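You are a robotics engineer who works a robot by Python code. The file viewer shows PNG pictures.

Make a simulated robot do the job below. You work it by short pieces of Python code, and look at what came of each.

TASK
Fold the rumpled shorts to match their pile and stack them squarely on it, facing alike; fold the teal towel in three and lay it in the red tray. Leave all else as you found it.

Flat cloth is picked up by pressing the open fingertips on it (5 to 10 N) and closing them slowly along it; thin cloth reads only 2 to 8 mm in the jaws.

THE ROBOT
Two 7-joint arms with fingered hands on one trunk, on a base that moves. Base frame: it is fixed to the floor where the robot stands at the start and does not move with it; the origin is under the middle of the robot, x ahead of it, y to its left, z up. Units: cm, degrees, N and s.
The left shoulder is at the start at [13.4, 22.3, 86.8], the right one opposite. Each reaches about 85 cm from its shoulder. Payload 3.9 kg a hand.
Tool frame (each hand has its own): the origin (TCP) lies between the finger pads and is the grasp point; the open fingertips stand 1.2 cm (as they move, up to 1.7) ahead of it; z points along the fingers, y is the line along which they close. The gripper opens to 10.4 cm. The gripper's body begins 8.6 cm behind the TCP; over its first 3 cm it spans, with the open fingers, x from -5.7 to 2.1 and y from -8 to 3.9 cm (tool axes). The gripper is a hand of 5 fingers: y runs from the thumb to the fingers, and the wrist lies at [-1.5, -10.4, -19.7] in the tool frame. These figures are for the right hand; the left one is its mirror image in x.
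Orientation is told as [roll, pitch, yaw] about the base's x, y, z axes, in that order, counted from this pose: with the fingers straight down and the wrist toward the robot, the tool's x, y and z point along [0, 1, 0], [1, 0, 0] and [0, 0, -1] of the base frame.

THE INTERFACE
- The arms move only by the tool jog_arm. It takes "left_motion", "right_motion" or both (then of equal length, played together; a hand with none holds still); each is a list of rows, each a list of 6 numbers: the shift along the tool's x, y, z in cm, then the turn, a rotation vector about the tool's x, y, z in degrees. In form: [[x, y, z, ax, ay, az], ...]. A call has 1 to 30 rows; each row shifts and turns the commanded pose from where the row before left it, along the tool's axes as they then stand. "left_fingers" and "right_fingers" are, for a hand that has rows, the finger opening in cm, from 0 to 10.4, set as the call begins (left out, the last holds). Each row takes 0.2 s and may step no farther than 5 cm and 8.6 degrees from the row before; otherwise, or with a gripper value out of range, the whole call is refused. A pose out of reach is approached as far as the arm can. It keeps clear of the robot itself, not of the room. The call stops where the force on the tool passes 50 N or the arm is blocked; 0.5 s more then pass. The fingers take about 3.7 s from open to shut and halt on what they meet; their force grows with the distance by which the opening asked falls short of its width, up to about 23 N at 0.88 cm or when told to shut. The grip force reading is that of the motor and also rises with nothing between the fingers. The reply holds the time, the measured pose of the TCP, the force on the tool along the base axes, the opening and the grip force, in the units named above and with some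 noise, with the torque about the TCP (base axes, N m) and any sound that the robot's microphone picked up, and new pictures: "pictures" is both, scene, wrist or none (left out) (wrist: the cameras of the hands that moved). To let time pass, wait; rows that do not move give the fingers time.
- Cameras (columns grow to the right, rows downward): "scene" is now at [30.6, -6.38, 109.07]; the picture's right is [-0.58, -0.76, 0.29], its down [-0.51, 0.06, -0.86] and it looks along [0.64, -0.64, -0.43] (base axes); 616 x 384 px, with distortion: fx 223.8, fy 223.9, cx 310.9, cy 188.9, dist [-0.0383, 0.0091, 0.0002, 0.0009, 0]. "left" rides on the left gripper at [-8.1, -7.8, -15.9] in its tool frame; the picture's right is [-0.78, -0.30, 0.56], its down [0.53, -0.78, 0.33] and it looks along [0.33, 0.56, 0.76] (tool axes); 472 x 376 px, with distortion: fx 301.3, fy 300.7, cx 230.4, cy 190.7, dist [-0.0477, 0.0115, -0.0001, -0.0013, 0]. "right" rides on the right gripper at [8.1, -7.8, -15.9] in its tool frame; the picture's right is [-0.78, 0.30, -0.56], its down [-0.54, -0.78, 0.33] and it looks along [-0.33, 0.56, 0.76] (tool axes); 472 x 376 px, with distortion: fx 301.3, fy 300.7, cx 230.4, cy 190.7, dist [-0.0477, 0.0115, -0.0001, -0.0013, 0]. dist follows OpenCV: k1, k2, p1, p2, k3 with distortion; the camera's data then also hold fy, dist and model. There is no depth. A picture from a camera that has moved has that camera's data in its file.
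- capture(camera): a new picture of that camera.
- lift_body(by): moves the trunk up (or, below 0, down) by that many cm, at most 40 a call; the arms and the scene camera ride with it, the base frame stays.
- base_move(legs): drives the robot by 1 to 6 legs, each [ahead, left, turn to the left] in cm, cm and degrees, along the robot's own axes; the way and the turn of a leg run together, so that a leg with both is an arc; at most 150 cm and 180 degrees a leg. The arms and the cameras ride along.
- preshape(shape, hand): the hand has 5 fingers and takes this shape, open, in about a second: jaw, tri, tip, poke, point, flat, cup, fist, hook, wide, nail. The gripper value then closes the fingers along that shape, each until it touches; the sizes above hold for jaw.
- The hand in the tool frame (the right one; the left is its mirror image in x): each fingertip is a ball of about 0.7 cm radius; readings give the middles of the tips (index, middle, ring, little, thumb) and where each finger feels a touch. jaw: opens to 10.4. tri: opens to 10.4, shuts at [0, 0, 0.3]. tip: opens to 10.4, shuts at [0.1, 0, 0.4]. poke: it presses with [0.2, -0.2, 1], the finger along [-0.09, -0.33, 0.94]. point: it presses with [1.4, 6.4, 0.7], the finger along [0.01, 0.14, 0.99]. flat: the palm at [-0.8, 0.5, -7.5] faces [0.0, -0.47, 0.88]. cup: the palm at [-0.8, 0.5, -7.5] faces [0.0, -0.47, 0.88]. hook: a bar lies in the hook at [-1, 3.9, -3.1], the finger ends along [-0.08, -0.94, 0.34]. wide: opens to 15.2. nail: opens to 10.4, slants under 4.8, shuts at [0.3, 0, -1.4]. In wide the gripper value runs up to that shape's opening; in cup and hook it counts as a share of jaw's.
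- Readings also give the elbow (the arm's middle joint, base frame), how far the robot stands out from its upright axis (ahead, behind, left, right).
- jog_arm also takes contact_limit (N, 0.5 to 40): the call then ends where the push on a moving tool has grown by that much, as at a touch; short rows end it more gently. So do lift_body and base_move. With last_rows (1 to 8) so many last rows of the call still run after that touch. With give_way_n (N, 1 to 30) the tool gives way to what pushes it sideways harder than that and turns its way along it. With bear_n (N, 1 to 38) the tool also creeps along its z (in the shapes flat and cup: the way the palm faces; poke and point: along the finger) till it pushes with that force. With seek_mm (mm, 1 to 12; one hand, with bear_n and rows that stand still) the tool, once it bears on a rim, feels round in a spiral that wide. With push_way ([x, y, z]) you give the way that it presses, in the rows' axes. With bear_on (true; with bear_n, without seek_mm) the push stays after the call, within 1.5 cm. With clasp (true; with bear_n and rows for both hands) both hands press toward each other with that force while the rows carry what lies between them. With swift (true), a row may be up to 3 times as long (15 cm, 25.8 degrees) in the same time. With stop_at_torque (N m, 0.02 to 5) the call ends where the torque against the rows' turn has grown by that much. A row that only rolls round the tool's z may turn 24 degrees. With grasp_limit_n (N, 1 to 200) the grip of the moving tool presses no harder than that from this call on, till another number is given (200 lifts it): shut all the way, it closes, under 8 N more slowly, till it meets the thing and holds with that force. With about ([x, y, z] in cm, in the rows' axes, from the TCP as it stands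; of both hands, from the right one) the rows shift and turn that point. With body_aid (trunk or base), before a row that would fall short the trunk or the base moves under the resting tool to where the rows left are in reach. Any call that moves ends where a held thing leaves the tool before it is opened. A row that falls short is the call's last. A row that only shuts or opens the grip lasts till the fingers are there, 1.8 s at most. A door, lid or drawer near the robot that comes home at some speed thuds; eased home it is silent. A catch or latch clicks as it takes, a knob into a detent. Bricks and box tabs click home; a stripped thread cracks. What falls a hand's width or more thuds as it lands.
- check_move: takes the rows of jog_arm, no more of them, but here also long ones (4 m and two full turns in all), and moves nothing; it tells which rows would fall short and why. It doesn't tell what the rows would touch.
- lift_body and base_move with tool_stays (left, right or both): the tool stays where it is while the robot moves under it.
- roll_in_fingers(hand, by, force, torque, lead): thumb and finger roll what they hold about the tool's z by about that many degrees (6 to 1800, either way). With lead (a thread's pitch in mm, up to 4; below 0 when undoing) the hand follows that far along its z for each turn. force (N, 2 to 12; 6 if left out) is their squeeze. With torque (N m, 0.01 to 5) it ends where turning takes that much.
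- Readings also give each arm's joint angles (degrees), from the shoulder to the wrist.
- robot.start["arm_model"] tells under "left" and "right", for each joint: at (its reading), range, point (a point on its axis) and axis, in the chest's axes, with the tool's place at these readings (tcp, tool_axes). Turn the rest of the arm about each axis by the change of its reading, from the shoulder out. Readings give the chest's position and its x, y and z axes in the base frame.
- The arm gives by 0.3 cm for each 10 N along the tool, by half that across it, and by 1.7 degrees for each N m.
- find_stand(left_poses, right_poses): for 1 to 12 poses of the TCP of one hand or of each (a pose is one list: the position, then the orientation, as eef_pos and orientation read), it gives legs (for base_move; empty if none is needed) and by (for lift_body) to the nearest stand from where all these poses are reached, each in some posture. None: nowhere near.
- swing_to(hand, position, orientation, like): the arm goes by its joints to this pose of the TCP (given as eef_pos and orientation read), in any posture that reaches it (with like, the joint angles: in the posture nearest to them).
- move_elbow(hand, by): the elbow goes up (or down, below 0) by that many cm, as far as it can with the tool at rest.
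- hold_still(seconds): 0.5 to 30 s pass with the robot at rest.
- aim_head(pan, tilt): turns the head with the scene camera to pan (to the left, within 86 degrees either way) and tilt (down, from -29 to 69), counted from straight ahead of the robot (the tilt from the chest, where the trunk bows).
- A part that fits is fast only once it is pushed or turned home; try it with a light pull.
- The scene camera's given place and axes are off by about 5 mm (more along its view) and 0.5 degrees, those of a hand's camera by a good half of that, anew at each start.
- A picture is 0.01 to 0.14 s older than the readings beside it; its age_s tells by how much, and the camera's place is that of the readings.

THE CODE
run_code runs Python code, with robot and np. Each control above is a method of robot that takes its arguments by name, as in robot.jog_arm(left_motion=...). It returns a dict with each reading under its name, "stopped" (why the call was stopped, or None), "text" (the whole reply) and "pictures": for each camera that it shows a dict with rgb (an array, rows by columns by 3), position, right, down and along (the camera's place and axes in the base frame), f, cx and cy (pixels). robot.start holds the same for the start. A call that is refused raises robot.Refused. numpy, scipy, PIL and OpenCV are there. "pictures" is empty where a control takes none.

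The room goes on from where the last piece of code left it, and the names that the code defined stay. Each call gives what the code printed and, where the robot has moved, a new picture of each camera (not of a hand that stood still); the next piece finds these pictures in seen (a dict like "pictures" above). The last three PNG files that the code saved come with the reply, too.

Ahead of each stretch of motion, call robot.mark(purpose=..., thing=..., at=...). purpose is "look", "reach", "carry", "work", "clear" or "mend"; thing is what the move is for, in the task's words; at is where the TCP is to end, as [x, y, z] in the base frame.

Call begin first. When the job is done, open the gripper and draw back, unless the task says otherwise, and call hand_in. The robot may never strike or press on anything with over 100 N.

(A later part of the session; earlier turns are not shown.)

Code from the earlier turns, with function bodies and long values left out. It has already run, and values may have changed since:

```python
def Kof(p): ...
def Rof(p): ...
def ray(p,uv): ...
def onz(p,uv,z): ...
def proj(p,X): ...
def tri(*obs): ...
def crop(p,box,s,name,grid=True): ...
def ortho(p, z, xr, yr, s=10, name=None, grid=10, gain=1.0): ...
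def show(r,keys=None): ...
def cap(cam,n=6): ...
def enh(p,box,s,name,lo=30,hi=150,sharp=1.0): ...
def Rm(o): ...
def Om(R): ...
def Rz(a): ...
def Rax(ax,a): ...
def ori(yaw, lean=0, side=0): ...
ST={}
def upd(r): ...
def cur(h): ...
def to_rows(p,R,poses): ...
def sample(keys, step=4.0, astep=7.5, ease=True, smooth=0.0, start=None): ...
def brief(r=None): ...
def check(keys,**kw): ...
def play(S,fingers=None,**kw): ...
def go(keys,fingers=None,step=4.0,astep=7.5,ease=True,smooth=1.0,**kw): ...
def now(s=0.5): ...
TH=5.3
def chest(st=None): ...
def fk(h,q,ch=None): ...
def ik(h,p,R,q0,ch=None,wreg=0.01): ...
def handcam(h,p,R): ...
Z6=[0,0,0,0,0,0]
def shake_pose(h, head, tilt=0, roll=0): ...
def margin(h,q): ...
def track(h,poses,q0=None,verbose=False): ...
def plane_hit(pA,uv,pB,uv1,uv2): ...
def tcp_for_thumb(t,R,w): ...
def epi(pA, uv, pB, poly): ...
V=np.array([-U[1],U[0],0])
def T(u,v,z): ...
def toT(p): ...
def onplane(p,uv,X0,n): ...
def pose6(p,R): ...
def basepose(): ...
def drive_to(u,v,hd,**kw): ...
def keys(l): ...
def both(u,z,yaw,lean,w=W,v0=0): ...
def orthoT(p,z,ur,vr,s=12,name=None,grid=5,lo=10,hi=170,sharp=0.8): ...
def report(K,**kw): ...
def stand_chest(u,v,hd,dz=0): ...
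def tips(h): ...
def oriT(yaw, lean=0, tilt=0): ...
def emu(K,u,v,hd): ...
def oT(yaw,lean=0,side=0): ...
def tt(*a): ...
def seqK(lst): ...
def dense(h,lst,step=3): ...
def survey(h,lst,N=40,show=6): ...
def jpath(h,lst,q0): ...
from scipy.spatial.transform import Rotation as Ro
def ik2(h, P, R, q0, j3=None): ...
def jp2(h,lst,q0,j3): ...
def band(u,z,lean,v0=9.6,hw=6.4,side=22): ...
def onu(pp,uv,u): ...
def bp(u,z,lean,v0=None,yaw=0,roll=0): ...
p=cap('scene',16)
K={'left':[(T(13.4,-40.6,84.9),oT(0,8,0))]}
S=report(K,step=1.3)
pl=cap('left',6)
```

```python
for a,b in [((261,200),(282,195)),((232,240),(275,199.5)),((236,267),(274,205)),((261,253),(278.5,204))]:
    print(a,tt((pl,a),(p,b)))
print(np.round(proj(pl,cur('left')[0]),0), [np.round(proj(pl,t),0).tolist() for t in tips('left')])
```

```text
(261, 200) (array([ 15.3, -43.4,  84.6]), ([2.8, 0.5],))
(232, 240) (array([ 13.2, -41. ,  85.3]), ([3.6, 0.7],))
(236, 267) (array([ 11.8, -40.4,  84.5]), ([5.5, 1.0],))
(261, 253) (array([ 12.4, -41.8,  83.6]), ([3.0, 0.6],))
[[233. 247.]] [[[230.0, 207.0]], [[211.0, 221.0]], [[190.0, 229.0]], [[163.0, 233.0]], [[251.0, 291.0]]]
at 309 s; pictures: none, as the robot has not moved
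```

```python
robot.mark(purpose='work',thing='shorts',at=list(T(12.0,-36.6,84.2)))
K={'left':[(T(13.1,-40.6,84.5),oT(0,8,0))]}
S=sample(K,step=0.08,ease=False); S['left']=(S['left']+[S['left'][-1]]*10)[:10]
r=play(S,fingers={'left':0}); brief()
pl=cap('left',4); enh(pl,(170,150,370,330),4,'a.png',lo=10,hi=120)
K={'left':[(T(12.3,-38.6,85.0),oT(0,12,0)),(T(11.7,-36.6,84.3),oT(0,18,-10))]}
S=report(K,step=0.8,smooth=1.0)
r=play(S); brief()
pl=cap('left',4); enh(pl,(170,130,400,330),4,'b.png',lo=10,hi=120)
```

```text
t 313.1 stopped None
  left [71.69, -131.14, 84.83] [0.1, -8.1, 5.0] F [2.1, 0.3, 4.9] w 0.0 g 23.2 J [40.5, 26.3, -56.7, 99.3, 6.4, -80.1, 64.7] elb [42.1, -105.6, 99.0]
  right [58.08, -158.78, 89.51] [22.4, -54.9, 5.1] F [-0.2, 0.1, 0.4] w 2.93 g 0.0 J [-17.0, 34.0, -13.8, 114.5, 5.9, 7.8, 33.2] elb [10.0, -178.9, 94.8]
left [ 29.  38. -54. 109.  -3. -63.  75.] err 0.0 margin 35 elb [-19.  -5.  98.] wr [ -4. -32.  99.]
7 rows: every row is in reach
t 315.0 stopped None
  left [69.77, -127.71, 84.58] [-10.2, -18.4, 5.4] F [2.0, -4.2, 7.8] w 0.0 g 23.7 J [29.8, 38.3, -54.6, 109.4, -3.4, -63.6, 76.1] elb [36.5, -99.1, 98.6]
  right [58.03, -158.82, 89.53] [22.5, -55.0, 5.1] F [-0.4, 0.3, 0.4] w 2.93 g 0.1 J [-17.0, 34.0, -13.8, 114.5, 5.9, 7.8, 33.2] elb [10.0, -179.0, 94.7]
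at 315 s; pictures: scene, left, a.png, b.png
```

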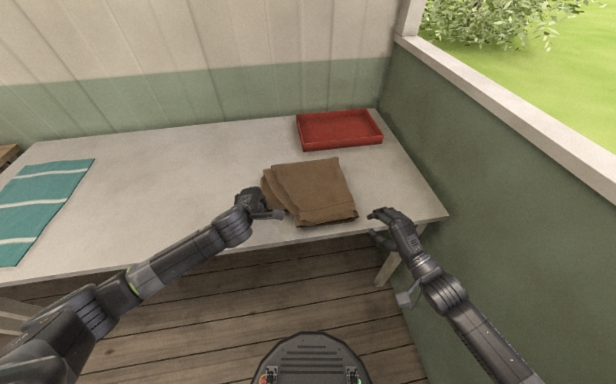

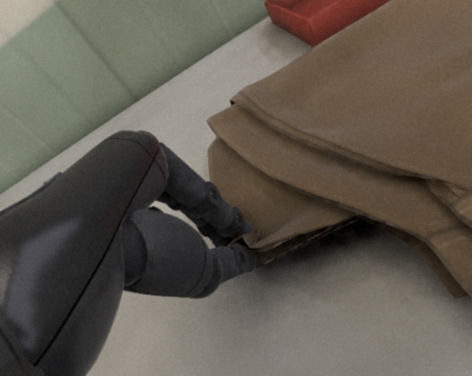

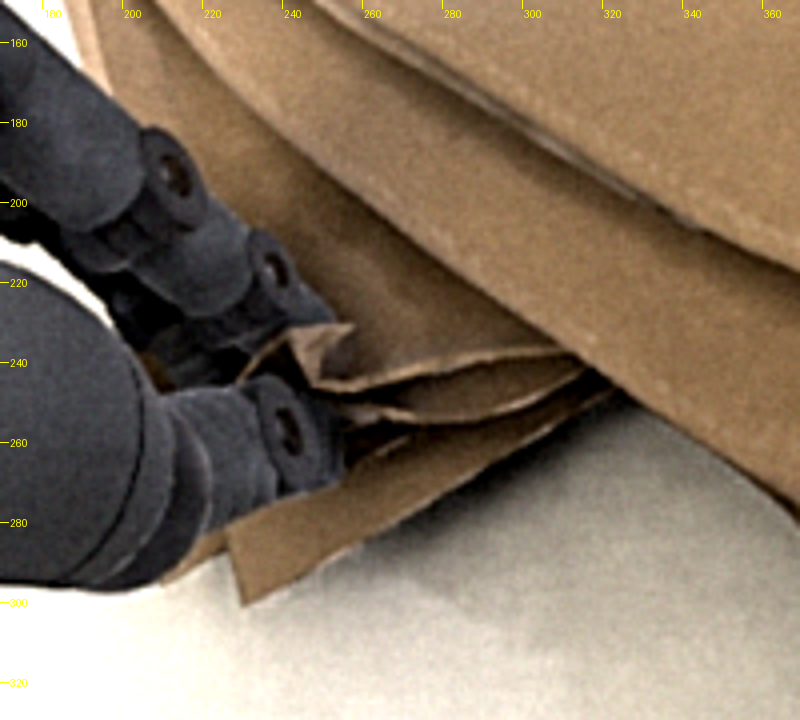

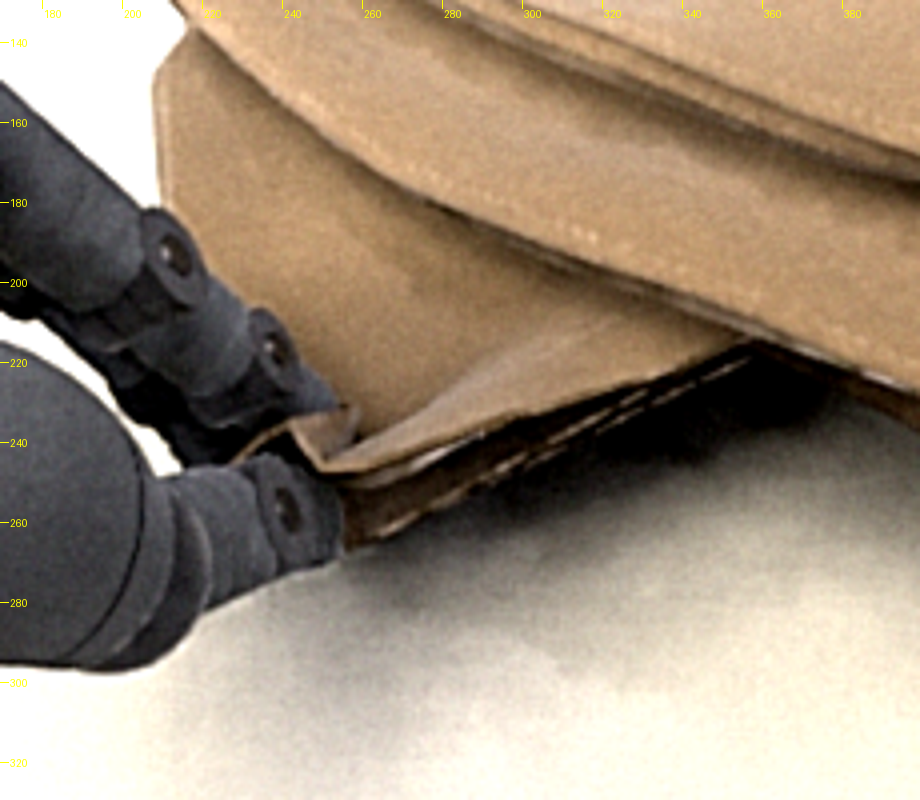

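```python
robot.mark(purpose='clear',thing='shorts',at=list(T(4,-30,94)))
K={'left':[(T(11.6,-36.7,85.6),oT(0,18,-10))]}
S=sample(K,step=0.5,ease=False); S['left']=(S['left']+[S['left'][-1]]*10)[:6]
r=play(S,fingers={'left':3.0}); brief()
K={'left':[(T(10.5,-35.5,88),oT(0,18,-10)),(T(5,-31,93),oT(0,20,-5))]}
S=report(K,step=2.5,smooth=1.0)
r=play(S); brief()
pl=cap('left',6); enh(pl,(200,60,472,330),3,'a.png',lo=10,hi=120)
p=cap('scene',8)
orthoT(p,85,(-10,40),(-75,-28),18,'b.png')
enh(p,(230,130,390,250),6,'c.png',lo=15,hi=130)
```

```text
t 316.5 stopped None
  left [69.67, -127.2, 85.06] [-9.9, -17.5, 5.4] F [0.2, -0.1, 0.0] w 3.0 g 0.1 J [30.3, 39.1, -54.1, 110.3, -1.3, -64.7, 75.1] elb [36.6, -98.8, 99.0]
  right [58.07, -158.74, 89.53] [22.4, -54.9, 5.1] F [-0.4, 0.2, 0.4] w 2.93 g 0.1 J [-17.0, 34.0, -13.8, 114.6, 5.9, 7.8, 33.2] elb [10.0, -179.0, 94.7]
left [ 28.  51. -50. 133.   1. -80.  74.] err 0.0 margin 11 elb [-21.   0. 102.] wr [-11. -28. 108.]
7 rows: every row is in reach
t 319.1 stopped None
  left [62.78, -122.46, 93.0] [-4.7, -20.1, 4.9] F [0.1, -0.1, -0.1] w 3.0 g 0.0 J [28.4, 51.2, -50.9, 133.4, 1.0, -80.1, 74.2] elb [34.1, -93.4, 102.8]
  right [58.05, -158.73, 89.54] [22.4, -55.0, 5.1] F [-0.3, 0.1, 0.1] w 2.93 g 0.0 J [-17.0, 34.0, -13.8, 114.5, 5.9, 7.8, 33.2] elb [10.0, -179.0, 94.8]
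at 319 s; pictures: scene, left, a.png, b.png, c.png
```

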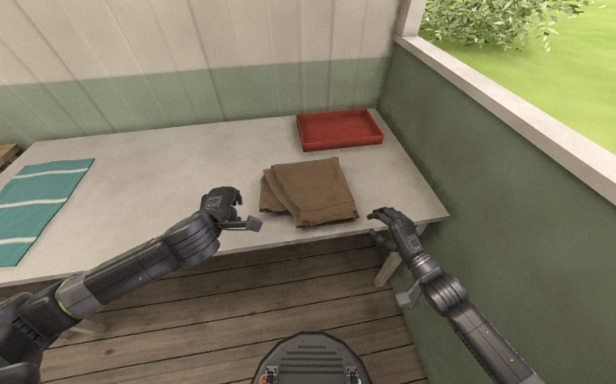

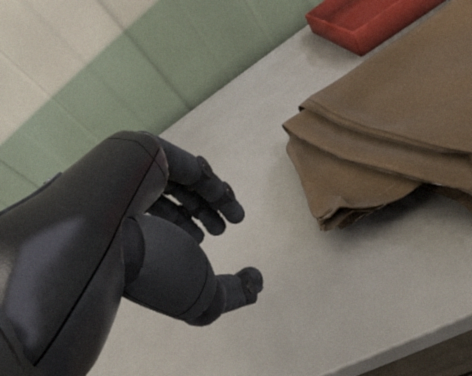

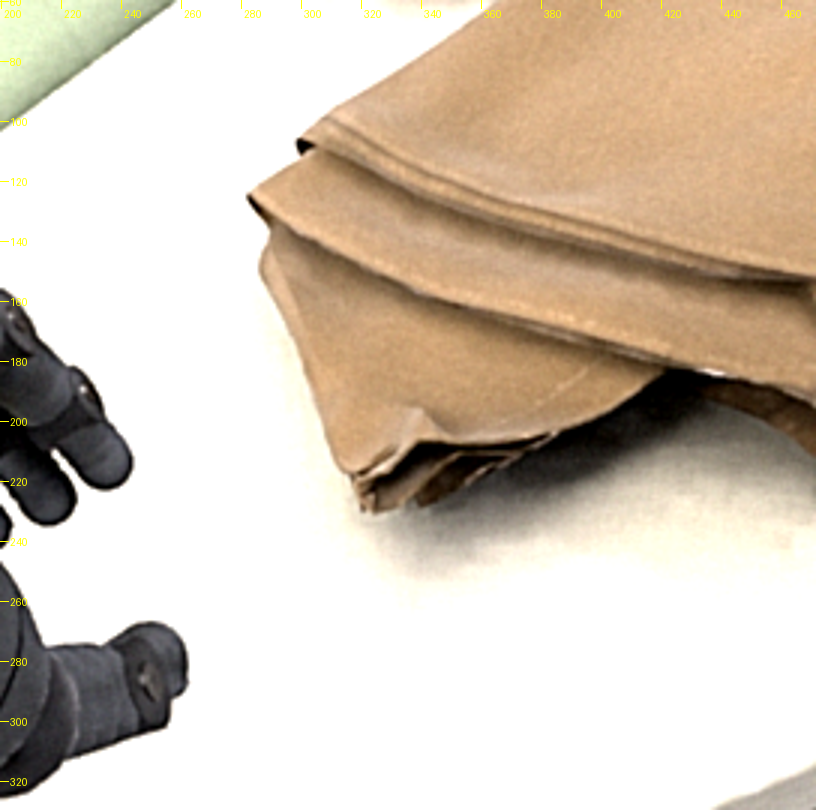

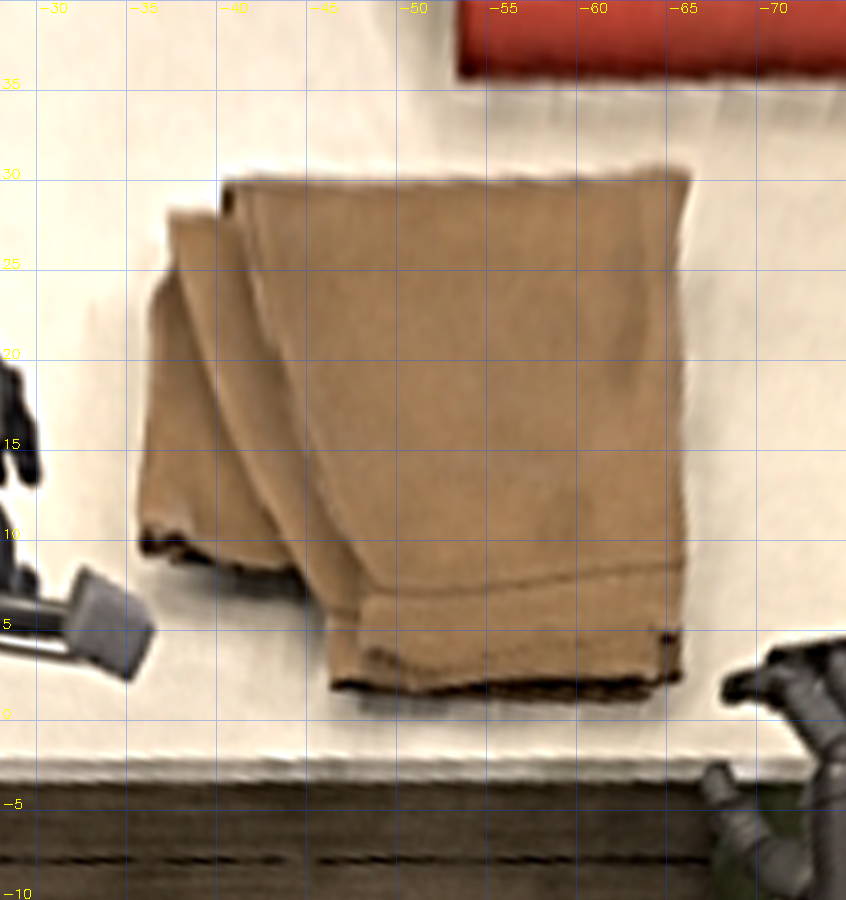

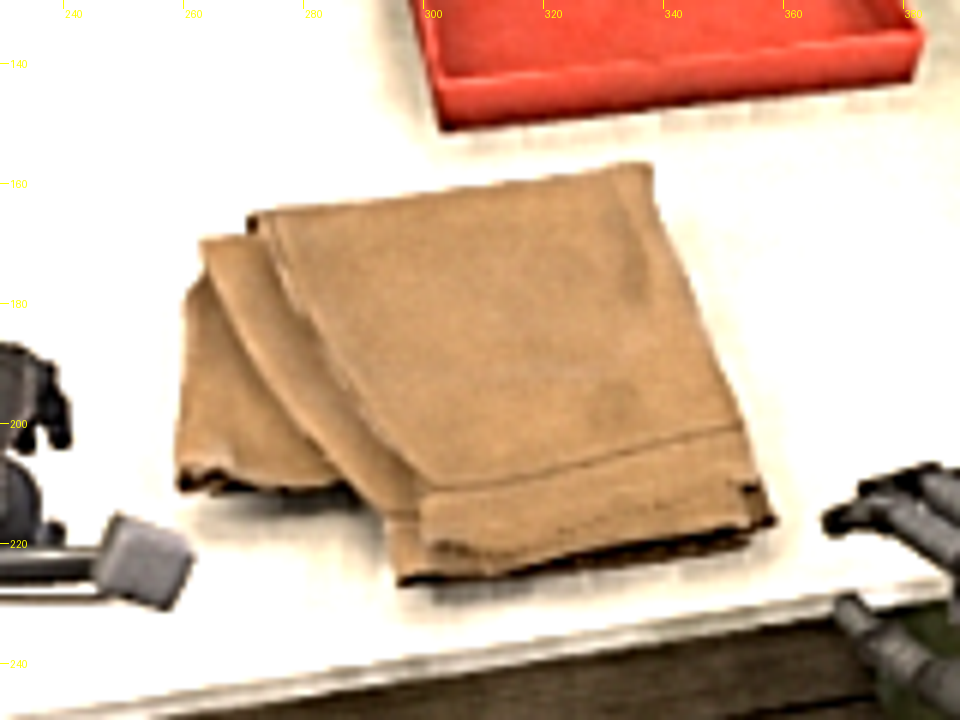

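```python
p=cap('scene',16); enh(p,(285,100,395,160),10,'a.png',lo=10,hi=130)
pl=cap('left',10); enh(pl,(290,0,460,70),6,'b.png',lo=10,hi=130)
pT=p; plT=pl
```

```text
at 319 s; pictures: a.png, b.png
```

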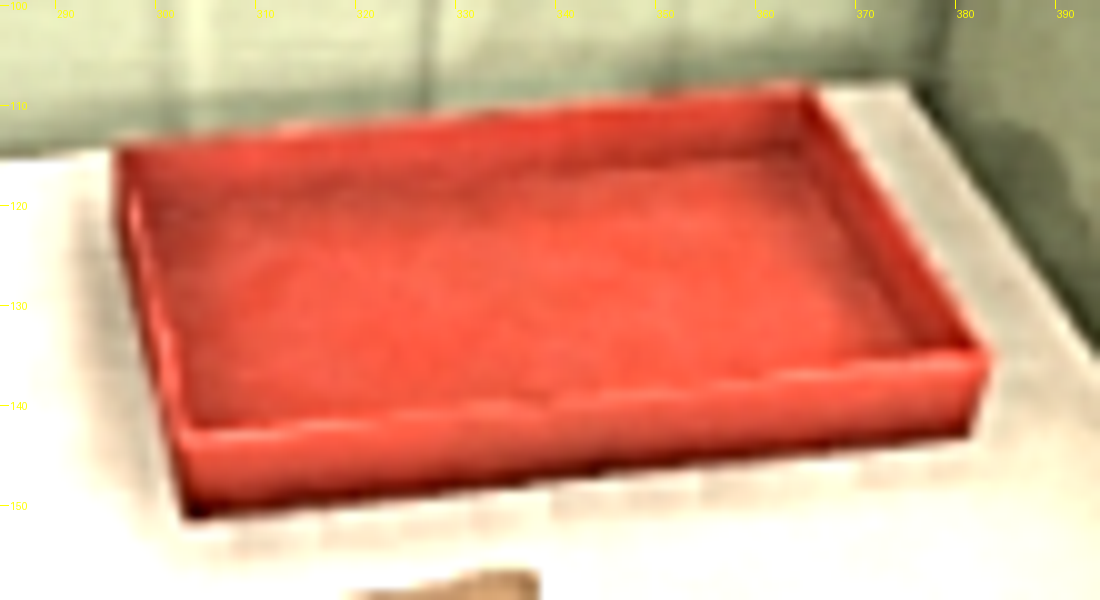

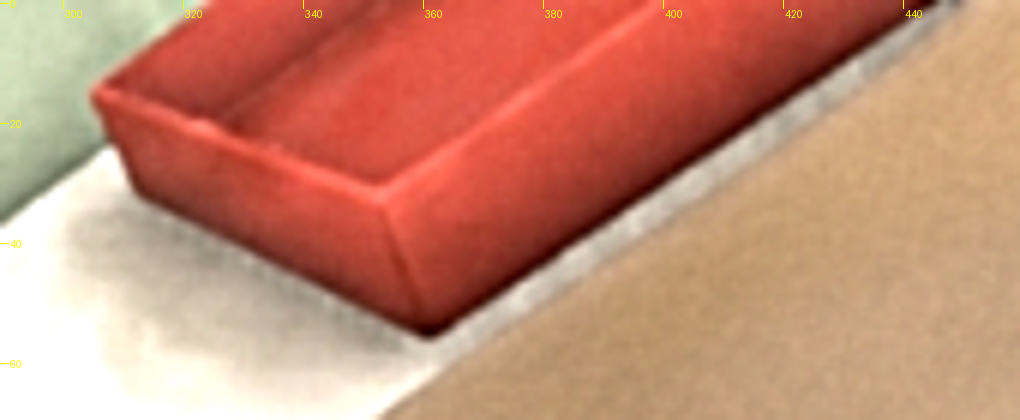

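```python
f=lambda pp,uv,z: np.round(toT(np.ravel(onz(pp,uv,z))),1).tolist()
print('bottom',f(p,(303,151.5),80),f(p,(381.5,143),80),f(pl,(361,56),80),f(pl,(312,31.5),80))
print(tt((pl,(353,33.5)),(p,(302.3,143))),tt((pl,(305,15.5)),(p,(295.8,114.3))))
for z in (84,84.5,85,85.5):
    print(z,[f(p,uv,z) for uv in [(302.3,143.3),(383.5,135),(365.7,107.8),(295.8,114.2)]],f(pl,(353,33.5),z),f(pl,(305,15.5),z))
print('floor far right',f(p,(364.5,114.5),80.5),f(p,(364.5,114.5),81))
```

```text
bottom [41.7, -54.1, 80.0] [41.9, -89.9, 80.0] [43.0, -54.2, 80.0] [67.6, -54.1, 80.0]
(array([ 41.5, -53.9,  84.8]), ([0.3, 0.1],)) (array([ 64.4, -53.8,  84.8]), ([1.3, 0.6],))
84 [[42.3, -54.0, 84.0], [42.3, -90.0, 84.0], [65.9, -89.9, 84.0], [65.6, -54.1, 84.0]] [43.4, -54.5, 84.0] [67.7, -54.2, 84.0]
84.5 [[41.6, -53.9, 84.5], [41.6, -89.6, 84.5], [65.1, -89.5, 84.5], [64.8, -54.0, 84.5]] [42.2, -54.1, 84.5] [65.9, -53.8, 84.5]
85 [[41.0, -53.9, 85.0], [41.0, -89.2, 85.0], [64.2, -89.1, 85.0], [63.9, -54.0, 85.0]] [41.0, -53.7, 85.0] [64.2, -53.5, 85.0]
85.5 [[40.3, -53.8, 85.5], [40.3, -88.8, 85.5], [63.4, -88.7, 85.5], [63.1, -53.9, 85.5]] [39.8, -53.3, 85.5] [62.4, -53.1, 85.5]
floor far right [65.5, -89.7, 80.5] [64.7, -89.4, 81.0]
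at 319 s; pictures: none, as the robot has not moved
```

```python
def tw(u,z,lean,v0,hw=11.0,side=6,yaw=0):
    c=T(u,v0,z); M=Rz(yaw)
    b={'left':(T(u,v0+hw,z),oT(0,lean,-side)),'right':(T(u,v0-hw,z),oT(0,lean,side))}
    return {h:(c+M@(b[h][0]-c),M@b[h][1]) for h in b}
K=emu(seqK([tw(17,93,8,50)]),-31,50,TH)
print([np.round(toT(K[h][0][0]),1) for h in K])
S=report(K,step=3.0)
```

```text
[array([  8.2, -40.7,  93. ]), array([  4.7, -62.4,  93. ])]
left [ 45.  36. -56. 117.  21. -82.  64.] err 0.0 margin 12 elb [-13.  -7. 102.] wr [ -4. -35. 111.]
right [ 27.  19. -30. 117.  10. -88.  38.] err 0.0 margin 18 elb [-30. -78.  94.] wr [ -9. -64. 111.]
9 rows: every row is in reach
at 319 s; pictures: scene
```

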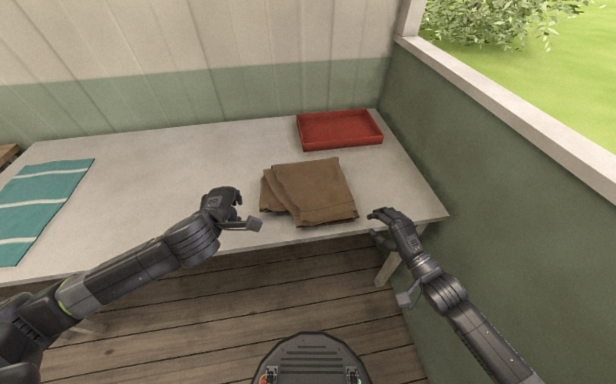

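```python
robot.mark(purpose='reach',thing='teal towel',at=list(T(21,39,81.2)))
r=play(S,fingers={'left':7.0,'right':7.0}); brief()
r=drive_to(-31,50,TH); brief()
p=cap('scene',10)
orthoT(p,80.3,(-3,58),(28,72),16,'b.png')
```

```text
t 322.1 stopped None
  left [66.73, -131.78, 93.03] [-5.9, -7.7, -3.7] F [0.1, 0.0, 0.0] w 7.0 g 0.0 J [42.9, 34.7, -53.1, 117.9, 19.8, -83.8, 61.8] elb [41.9, -101.2, 101.7]
  right [65.23, -153.8, 92.99] [5.8, -7.7, -4.0] F [-0.5, -0.4, -0.2] w 6.92 g 0.1 J [25.7, 16.8, -28.6, 117.6, 8.3, -89.5, 36.1] elb [32.1, -171.2, 93.6]
base [-30.6   49.78] 5.5 None
t 327.4 stopped None
  left [66.11, -29.56, 93.02] [-5.8, -7.7, 6.1] F [0.3, 0.0, 0.1] w 7.0 g 0.1 J [42.8, 34.7, -53.1, 117.9, 19.7, -83.8, 61.8] elb [36.5, -3.6, 101.7]
  right [68.38, -51.54, 92.95] [5.8, -7.6, 5.8] F [-0.5, -0.3, -0.1] w 6.92 g 0.1 J [25.7, 16.8, -28.6, 117.6, 8.3, -89.4, 36.1] elb [38.6, -74.2, 93.6]
at 327 s; pictures: scene, right, left, b.png
```

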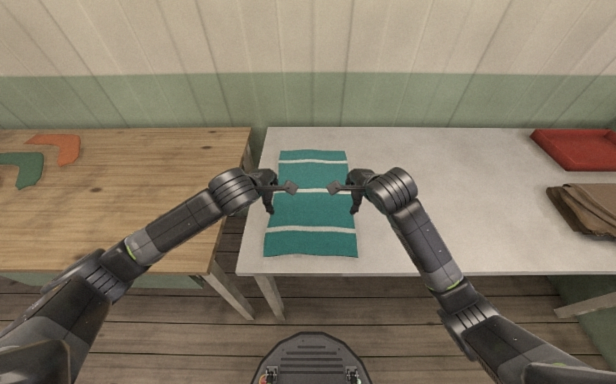

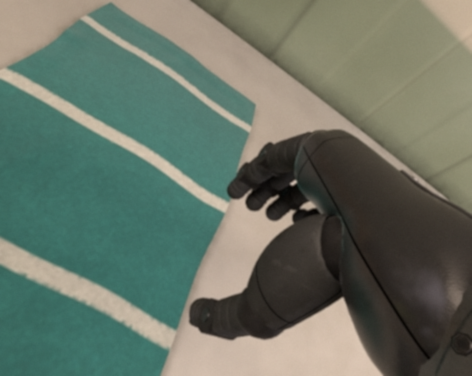

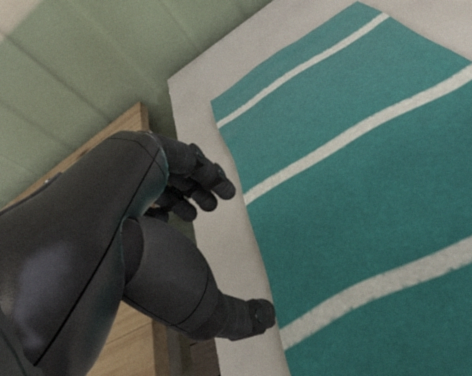

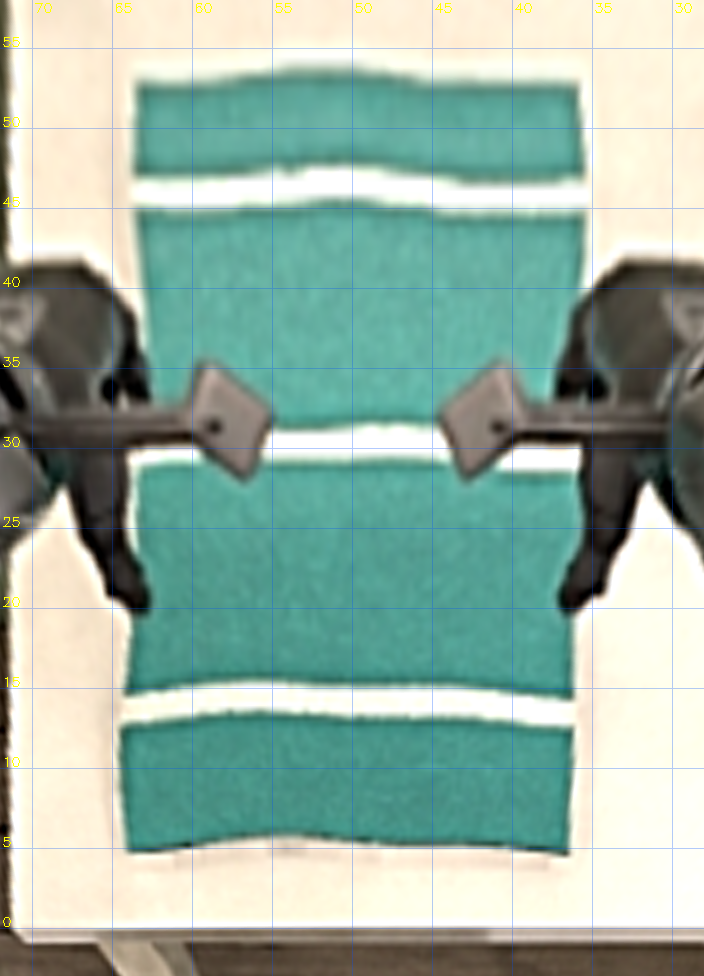

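```python
VT=49.8
K=seqK([tw(20.2,83.0,0,VT,hw=10.8)])
S=report(K,step=2.5)
r=play(S); brief()
K=seqK([tw(20.2,80.6,0,VT,hw=10.8)])
S=sample(K,step=0.4,ease=False)
r=play(S,contact_limit=3); brief()
for h in ['left','right']: print([[float(x) for x in np.round(toT(t),1)] for t in tips(h)], ST.get(h+'_touch'))
```

```text
left [ 43.  30. -59.  97.  23. -70.  59.] err 0.0 margin 28 elb [-10.  87. 100.] wr [ 10.  64. 102.]
right [ 28.  19. -34.  98.  13. -76.  39.] err 0.0 margin 27 elb [-14.  18.  94.] wr [ 10.  35. 102.]
6 rows: every row is in reach
t 329.2 stopped None
  left [69.45, -29.7, 82.99] [-6.2, 0.1, 5.1] F [0.2, 0.0, 0.2] w 7.0 g 0.0 J [40.2, 29.3, -55.2, 97.8, 22.0, -71.0, 55.9] elb [36.7, -6.4, 99.6]
  right [71.41, -51.26, 82.99] [6.0, 0.0, 5.5] F [-0.4, -0.2, -0.3] w 6.92 g 0.0 J [24.8, 14.6, -29.3, 98.5, 10.2, -77.3, 33.7] elb [38.2, -73.0, 93.1]
STOP stopped in row 6 (right hand): the force on the tool changed by as much as was asked; the commanded pose now lies on the row's line, as far along as the tool got
t 330.9 stopped stopped in row 6 (right hand): the force on the tool changed by as much as was asked; the commanded pose now lies on the row's line, as far along as the tool got
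  left [69.41, -29.79, 81.52] [-6.2, -0.1, 5.2] F [0.5, 0.2, 1.7] w 7.03 g 0.1 J [39.5, 29.0, -56.4, 96.2, 20.8, -68.7, 56.7] elb [36.5, -6.5, 99.3]
  right [71.44, -51.26, 81.65] [5.9, -0.4, 5.0] F [-0.4, -0.6, 1.9] w 6.92 g 0.0 J [23.7, 14.4, -29.6, 97.0, 8.8, -74.9, 34.2] elb [37.6, -72.9, 92.8]
[[24.4, 60.0, 81.2], [24.3, 61.6, 81.0], [24.5, 63.4, 81.1], [24.6, 65.0, 82.3], [15.9, 60.6, 81.2]] [None, None, None, None, [0.48, -2.79, 0.51]]
[[24.4, 39.7, 81.3], [24.5, 38.0, 81.2], [24.4, 36.2, 81.4], [24.5, 34.7, 82.4], [16.0, 39.1, 81.3]] [None, None, None, None, [-0.43, -2.78, 0.66]]
at 331 s; pictures: scene, right, left
```

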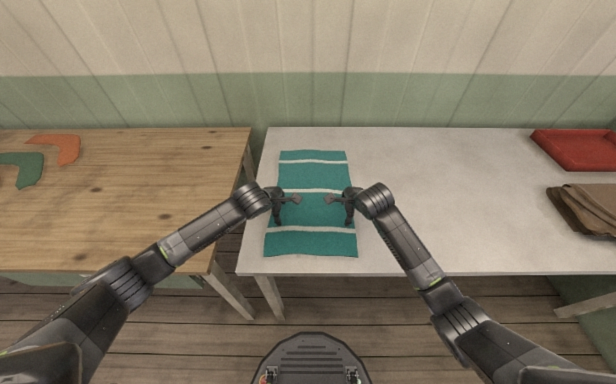

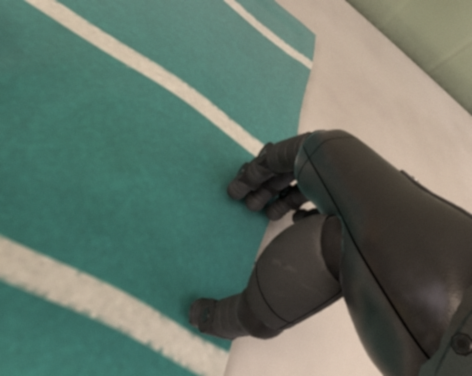

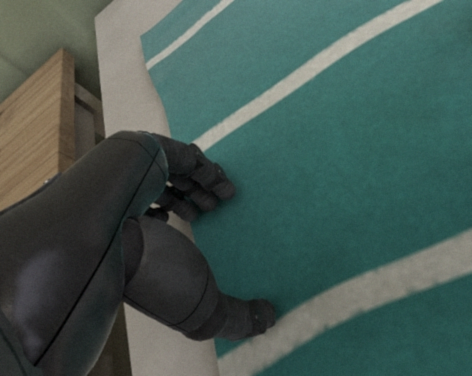

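```python
rows=[[0,0,0,1.25,0,0],[0,0,0,1.25,0,0],Z6,Z6]
R=cur('left')[1]; Rn=R@Ro.from_rotvec([np.radians(2.5),0,0]).as_matrix(); print('y dz',R[2,1],Rn[2,1])
if Rn[2,1]>R[2,1]: rows=[[0,0,0,-1.25,0,0],[0,0,0,-1.25,0,0],Z6,Z6]
robot.mark(purpose='reach',thing='teal towel',at=list(T(20.2,39,81.3)))
r=upd(robot.jog_arm(left_motion=rows,right_motion=rows,bear_n=6)); brief()
for h in ['left','right']: print([[float(x) for x in np.round(toT(t),1)] for t in tips(h)], ST.get(h+'_touch'))
```

```text
y dz 0.001745328365898309 -0.041620522749581446
t 331.8 stopped None
  left [69.48, -29.8, 81.59] [-5.7, 1.8, 5.2] F [0.3, 1.1, 6.4] w 7.01 g 0.1 J [40.6, 28.2, -56.4, 94.8, 22.8, -70.2, 55.5] elb [37.1, -6.9, 99.5]
  right [71.48, -51.22, 81.72] [5.8, 1.8, 5.5] F [0.4, 0.0, 5.4] w 6.92 g 0.1 J [25.2, 14.0, -29.4, 95.5, 10.7, -76.7, 33.1] elb [38.4, -72.7, 93.2]
[[24.4, 60.0, 81.1], [24.4, 61.6, 80.9], [24.4, 63.4, 81.1], [24.7, 65.0, 82.3], [16.0, 60.6, 81.4]] [None, None, None, None, [0.48, -2.79, 0.51]]
[[24.5, 39.8, 81.2], [24.5, 38.1, 81.1], [24.5, 36.2, 81.3], [24.6, 34.8, 82.4], [16.0, 39.1, 81.6]] [None, None, None, None, [-0.43, -2.78, 0.66]]
at 332 s; pictures: scene
```

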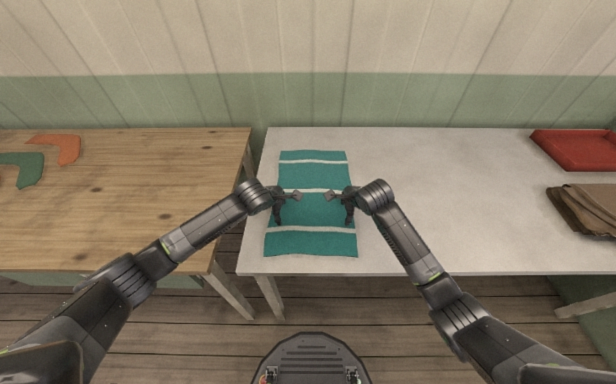

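```python
print(r['text'])
```

```text
clock: 331.8
left_eef_pos: [69.48, -29.8, 81.59]
left_orientation: [-5.7, 1.8, 5.2]
left_ft_force: [0.3, 1.1, 6.4]
left_mean force: [0.29, 1.27, 6.45]
left_torque: [0.08, -0.26, 0.01]
left_gripper_width: 7.01
left_grip_force: 0.1
left_shape: jaw
left_fingertips: [[-0.59, 4.17, 0.42], [1.06, 4.12, 0.44], [2.83, 4.17, 0.07], [4.32, 4.39, -1.29], [0.01, -4.27, 0.32]]
left_joint angles: [40.6, 28.2, -56.4, 94.8, 22.8, -70.2, 55.5]
left_elbow: [37.1, -6.9, 99.5]
right_eef_pos: [71.48, -51.22, 81.72]
right_orientation: [5.8, 1.8, 5.5]
right_ft_force: [0.4, 0.0, 5.4]
right_mean force: [0.26, -0.28, 5.43]
right_torque: [-0.01, -0.31, 0.0]
right_gripper_width: 6.92
right_grip_force: 0.1
right_shape: jaw
right_fingertips: [[0.63, 4.18, 0.41], [-1.06, 4.22, 0.37], [-2.87, 4.2, -0.02], [-4.21, 4.24, -1.2], [-0.01, -4.26, 0.3]]
right_joint angles: [25.2, 14.0, -29.4, 95.5, 10.7, -76.7, 33.1]
right_elbow: [38.4, -72.7, 93.2]
left joints allow a turn about the tool's z of: [130.0, -130.0]
right joints allow a turn about the tool's z of: [100.0, -140.0]
trunk travel left (down, up): [-33.0, 6.1]
robot x, y, heading: [19.81, -45.23, 5.5]
stands out: [58.0, 35.0, 44.0, 36.0]
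chest position: [16.85, -45.28, 121.6]
chest axes: [[0.9952, 0.0963, -0.0149], [-0.0963, 0.9953, -0.0004], [0.0148, 0.0018, 0.9999]]
head pan, tilt: [-0.1, 48.0]
stops so far: 1, the hardest at 51 N
at 332 s; pictures: none, as the robot has not moved
```

```python
s=np.sign(rows[0][3])
rows2=[[0,0,0,-s*1.3,0,0],Z6,Z6,Z6]
r=upd(robot.jog_arm(left_motion=rows2,right_motion=rows2,bear_n=7)); brief()
print(r['left_torque'],r['right_torque'],r.get('left_touch'),r.get('right_touch'))
```

```text
t 333.2 stopped None
  left [69.45, -29.84, 81.5] [-5.7, 0.6, 5.1] F [0.1, 0.7, 6.3] w 7.01 g 0.2 J [40.0, 28.5, -56.5, 95.4, 21.4, -69.5, 56.1] elb [36.8, -6.8, 99.4]
  right [71.41, -51.29, 81.6] [5.7, 0.6, 5.5] F [0.5, -1.3, 6.6] w 6.94 g 0.1 J [24.4, 14.2, -29.6, 96.2, 9.7, -75.6, 33.4] elb [38.0, -72.8, 93.0]
[0.08, -0.23, 0.01] [-0.02, -0.34, -0.04] None None
at 333 s; pictures: scene
```

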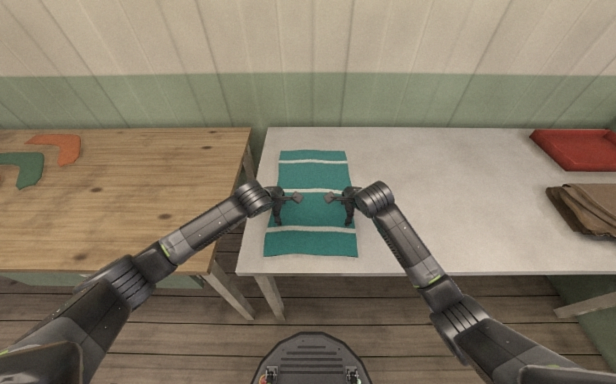

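```python
for k in ['left_touch','right_touch']: ST.pop(k,None)
rows2=[[0,0,0,-s*1.1,0,0],[0,0,0,-s*1.1,0,0],Z6,Z6,Z6]
r=upd(robot.jog_arm(left_motion=rows2,right_motion=rows2,bear_n=7)); brief()
print(r['left_torque'],r['right_torque'],r.get('left_touch'),r.get('right_touch'))
for h in ['left','right']: print([[float(x) for x in np.round(toT(t),2)] for t in tips(h)])
```

```text
t 334.7 stopped None
  left [69.39, -29.83, 81.43] [-6.0, -1.3, 5.6] F [0.7, 1.1, 6.6] w 7.01 g 0.1 J [38.8, 28.9, -56.4, 96.5, 18.7, -68.3, 57.7] elb [36.2, -6.6, 98.99]
  right [71.4, -51.24, 81.54] [5.9, -1.5, 5.1] F [0.7, -0.8, 7.9] w 6.87 g 0.1 J [23.0, 14.5, -29.7, 97.3, 7.9, -73.5, 34.3] elb [37.3, -73.0, 92.7]
[0.03, 0.04, -0.02] [-0.01, -0.1, 0.03] None None
[[24.35, 59.97, 81.17], [24.29, 61.61, 80.98], [24.49, 63.36, 81.16], [24.51, 65.04, 82.36], [15.91, 60.53, 81.01]]
[[24.4, 39.73, 81.31], [24.44, 38.05, 81.17], [24.41, 36.21, 81.37], [24.42, 34.75, 82.41], [15.96, 39.11, 81.13]]
at 335 s; pictures: scene
```

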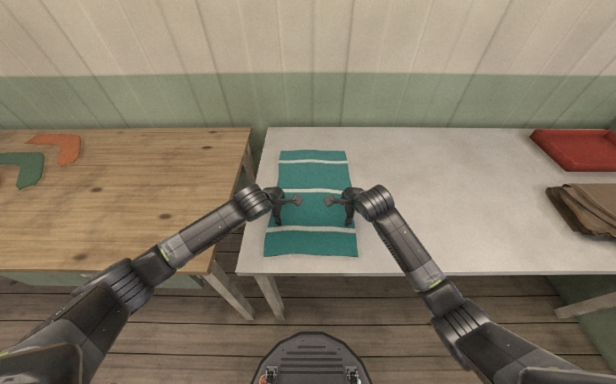

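```python
r=upd(robot.jog_arm(left_motion=[Z6]*15,right_motion=[Z6]*15,left_fingers=0,right_fingers=0,bear_n=7)); brief()
pl=cap('left',4); pr=cap('right',4); p=cap('scene',6)
enh(pr,(0,100,330,376),3,'a.png',lo=10,hi=130)
orthoT(p,80.3,(-3,58),(28,72),16,'b.png')
```

```text
t 341.4 stopped None
  left [69.37, -29.93, 81.47] [-6.1, -1.3, 5.6] F [-1.3, -0.2, 8.6] w 0.0 g 22.8 J [38.7, 28.7, -56.3, 96.5, 18.8, -68.4, 57.6] elb [36.2, -6.7, 99.0]
  right [71.33, -51.15, 81.53] [5.9, -1.3, 5.2] F [1.2, 0.8, 6.4] w 0.0 g 23.1 J [23.1, 14.4, -29.7, 97.2, 8.0, -73.7, 34.3] elb [37.3, -73.0, 92.7]
at 341 s; pictures: scene, right, left, a.png, b.png
```

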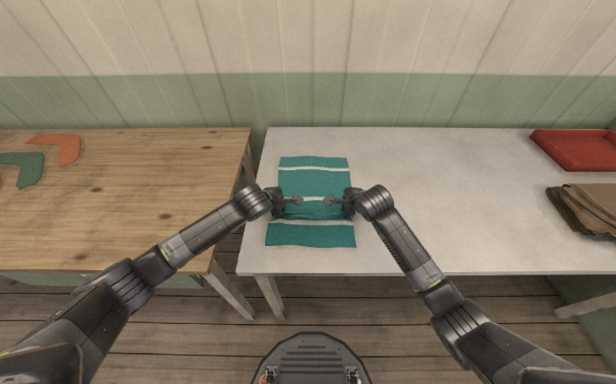

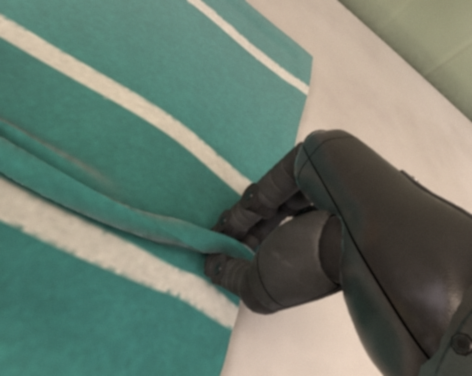

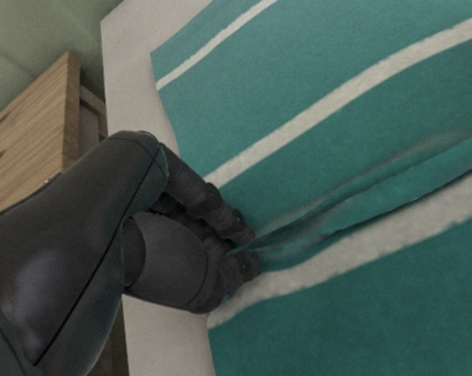

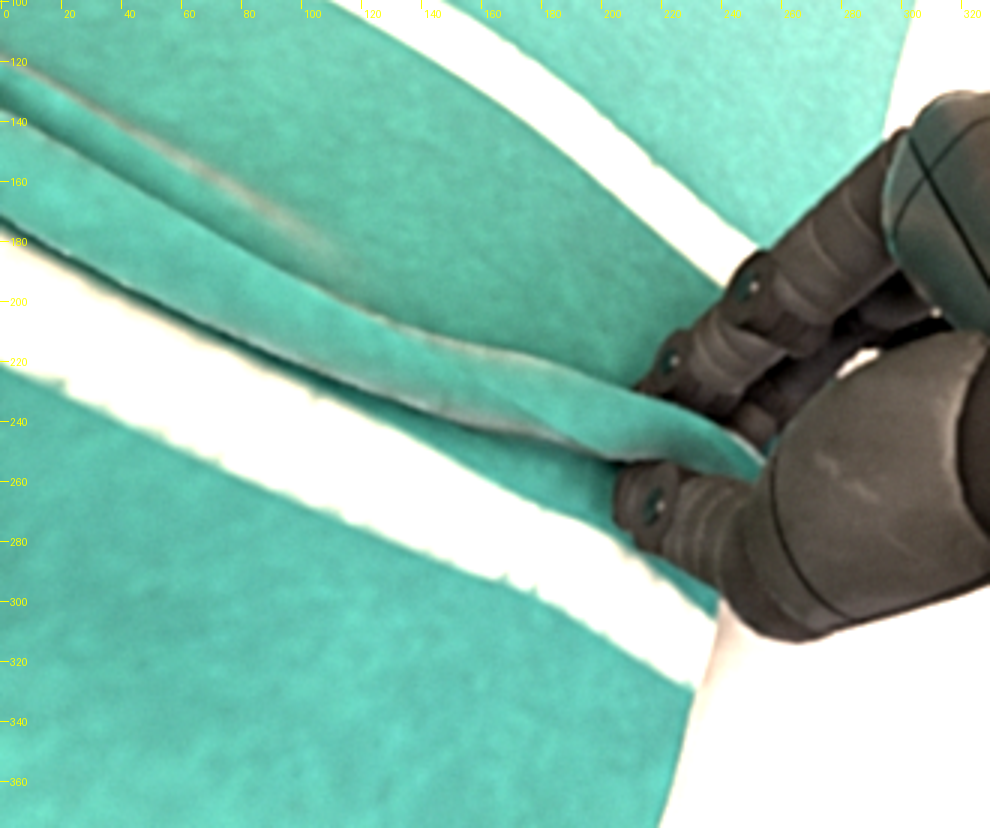

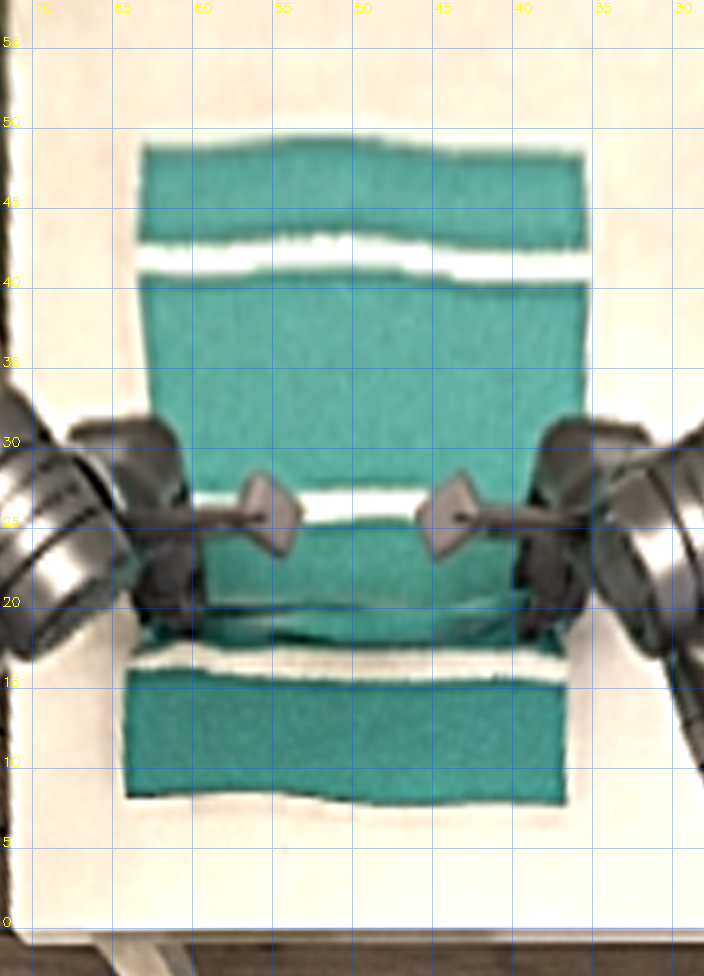

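```python
VR=-71.7; SU,SV,SH=-16.5,-52.5,TH-10
def tr(u,z,lean,v0=None,hw=11.0,yaw=0): return tw(u,z,lean,VR if v0 is None else v0,hw=hw,yaw=yaw)
E=emu(seqK([tr(42.5,119,33)]),SU,SV,SH)
print([np.round(toT(E[h][0][0]),1) for h in E])
K=seqK([tw(20.4,86,4,VT,hw=10.9),tw(24,100,18,VT,hw=11.0),tw(28,112,28,VT-1,hw=11.0)])
for h in K: K[h].append(E[h][0])
S=report(K,step=2.5,smooth=1.0)
B=[tr(42.5,119,33),tr(43,110,35),tr(58.5,96,42),tr(53,91,42),tr(48,84,42)]
Ke=emu(seqK(B),SU,SV,SH)
jp2('left',Ke['left'],[60,20,-50,90,10,-60,60],-50); jp2('right',Ke['right'],[60,20,-35,90,10,-60,40],-35)
```

```text
[array([ 28.9,  52.2, 119. ]), array([ 32.8,  30.5, 119. ])]
left [ 80.  14. -62.  97.  13. -93.  69.] err 0.0 margin 22 elb [  2.  79. 117.] wr [  9.  52. 130.]
right [ 62.  33. -28.  96.  39. -67.  24.] err 0.0 margin 32 elb [ -4.  11. 110.] wr [ 14.  24. 130.]
19 rows: every row is in reach
left [ 71.   7. -50.  97.   2. -95.  57.] 0.0
    [ 57.   8. -50.  98. -11. -86.  58.] err 0.0 d 44 elb [ 29.  26. 104.]
    [ 57.  -0. -50.  48. -33. -42.  80.] err 0.0 d 59 elb [ 29.  21. 104.]
    [ 46.   2. -50.  60. -39. -47.  82.] err 0.0 d 56 elb [25. 22. 99.]
    [ 36.   2. -50.  62. -52. -47.  90.] err 0.0 d 56 elb [21. 22. 95.]
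right [ 65.  38. -35.  96.  41. -63.  28.] 0.0
    [ 52.  38. -35.  98.  33. -51.  30.] err 0.0 d 45 elb [ 22. -41. 106.]
    [ 60.  12. -35.  35.  69. -10. -30.] err 0.0 d 61 elb [ 29. -28. 106.]
    [ 46.  19. -35.  54.  38. -10.   3.] err 0.0 d 58 elb [ 24. -31. 101.]
    [ 36.  21. -35.  59.  18.  -3.  22.] err 0.0 d 57 elb [ 20. -33.  97.]
at 341 s; pictures: scene
```

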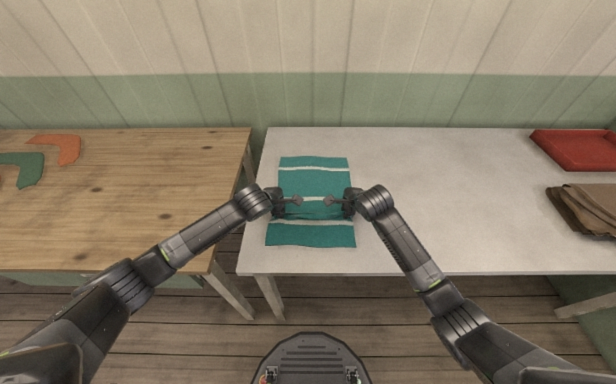

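```python
def onv(pp,uv,v):
    d=np.ravel(ray(pp,uv)); c=np.array(pp['position']); t=(v-toT(c)[1])/(d@V); return np.round(toT(c+t*d),1).tolist()
enh(pT,(380,0,616,220),4,'a.png',lo=20,hi=230)
print([onv(pT,uv,-101) for uv in [(396,42),(500,118),(610,200),(500,105),(610,180)]])
def jp3(h,B,su,sv,sh,q0,j3):
    lst=emu(seqK(B),su,sv,sh)[h]; b0,hd=basepose(); q=np.array(q0,float)
    for P,R in lst:
        q,e=ik2(h,P,R,q,j3); J=fk(h,q)[2]
        el=toT(T(su,sv,0)+Rz(sh-hd)@(J[3]-b0))
        print('   ',h,np.round(q),'err',round(e,2),'d',round(np.linalg.norm(J[5]-J[1])),'elb',np.round(el))
for su,sv,sh,j3 in [(-16.5,-52.5,TH-10,-15),(-16.5,-47,TH-12,-30),(-16.5,-47,TH-12,-15)]:
    print(su,sv,sh,j3); jp3('right',B,su,sv,sh,[60,20,-35,90,10,-60,40],j3)
```

```text
[[72.1, -101.0, 111.4], [8.4, -101.0, 111.9], [-18.8, -101.0, 112.0], [10.5, -101.0, 114.3], [-16.3, -101.0, 114.5]]
-16.5 -52.5 -4.7 -15
    right [ 57.  23. -15.  96.  32. -74.  13.] err 0.0 d 45 elb [  4. -91. 106.]
    right [ 44.  23. -15.  98.  29. -60.  12.] err 0.0 d 45 elb [  0. -90. 101.]
    right [ 57.   6. -15.  35.  61. -16. -42.] err 0.0 d 61 elb [  8. -82. 105.]
    right [ 42.  10. -15.  54.  50. -17. -29.] err 0.0 d 58 elb [  2. -83.  99.]
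    right [ 32.  12. -15.  59.  66. -12. -44.] err 0.0 d 57 elb [ -3. -84.  95.]
-16.5 -47 -6.7 -30
    right [ 64.  37. -30.  90.  47. -60.  17.] err 0.0 d 48 elb [ -0. -92. 111.]
    right [ 52.  38. -30.  91.  42. -48.  18.] err 0.0 d 47 elb [ -3. -92. 106.]
    right [ 71.   6. -30.   7. 127. -19. -95.] err 0.13 d 63 elb [ 10. -78. 112.]
    right [  80.   -1.  -30.  -29.  157.  -39. -130.] err 0.0 d 60 elb [ 12. -74. 117.]
    right [  74.   -1.  -30.  -35.  165.  -48. -138.] err 0.0 d 59 elb [ 11. -74. 114.]
-16.5 -47 -6.7 -15
    right [ 59.  27. -15.  90.  40. -69.   8.] err 0.0 d 48 elb [  2. -88. 108.]
    right [ 46.  27. -15.  91.  38. -56.   6.] err 0.0 d 47 elb [ -1. -88. 102.]
    right [ 71.   6. -15.   7. 111. -20. -94.] err 0.13 d 63 elb [ 10. -78. 112.]
    right [ 48.  12. -15.  43.  77. -18. -55.] err 0.0 d 60 elb [  3. -80. 101.]
    right [ 37.  14. -15.  49.  95. -16. -72.] err 0.0 d 59 elb [ -2. -80.  97.]
at 341 s; pictures: a.png
```

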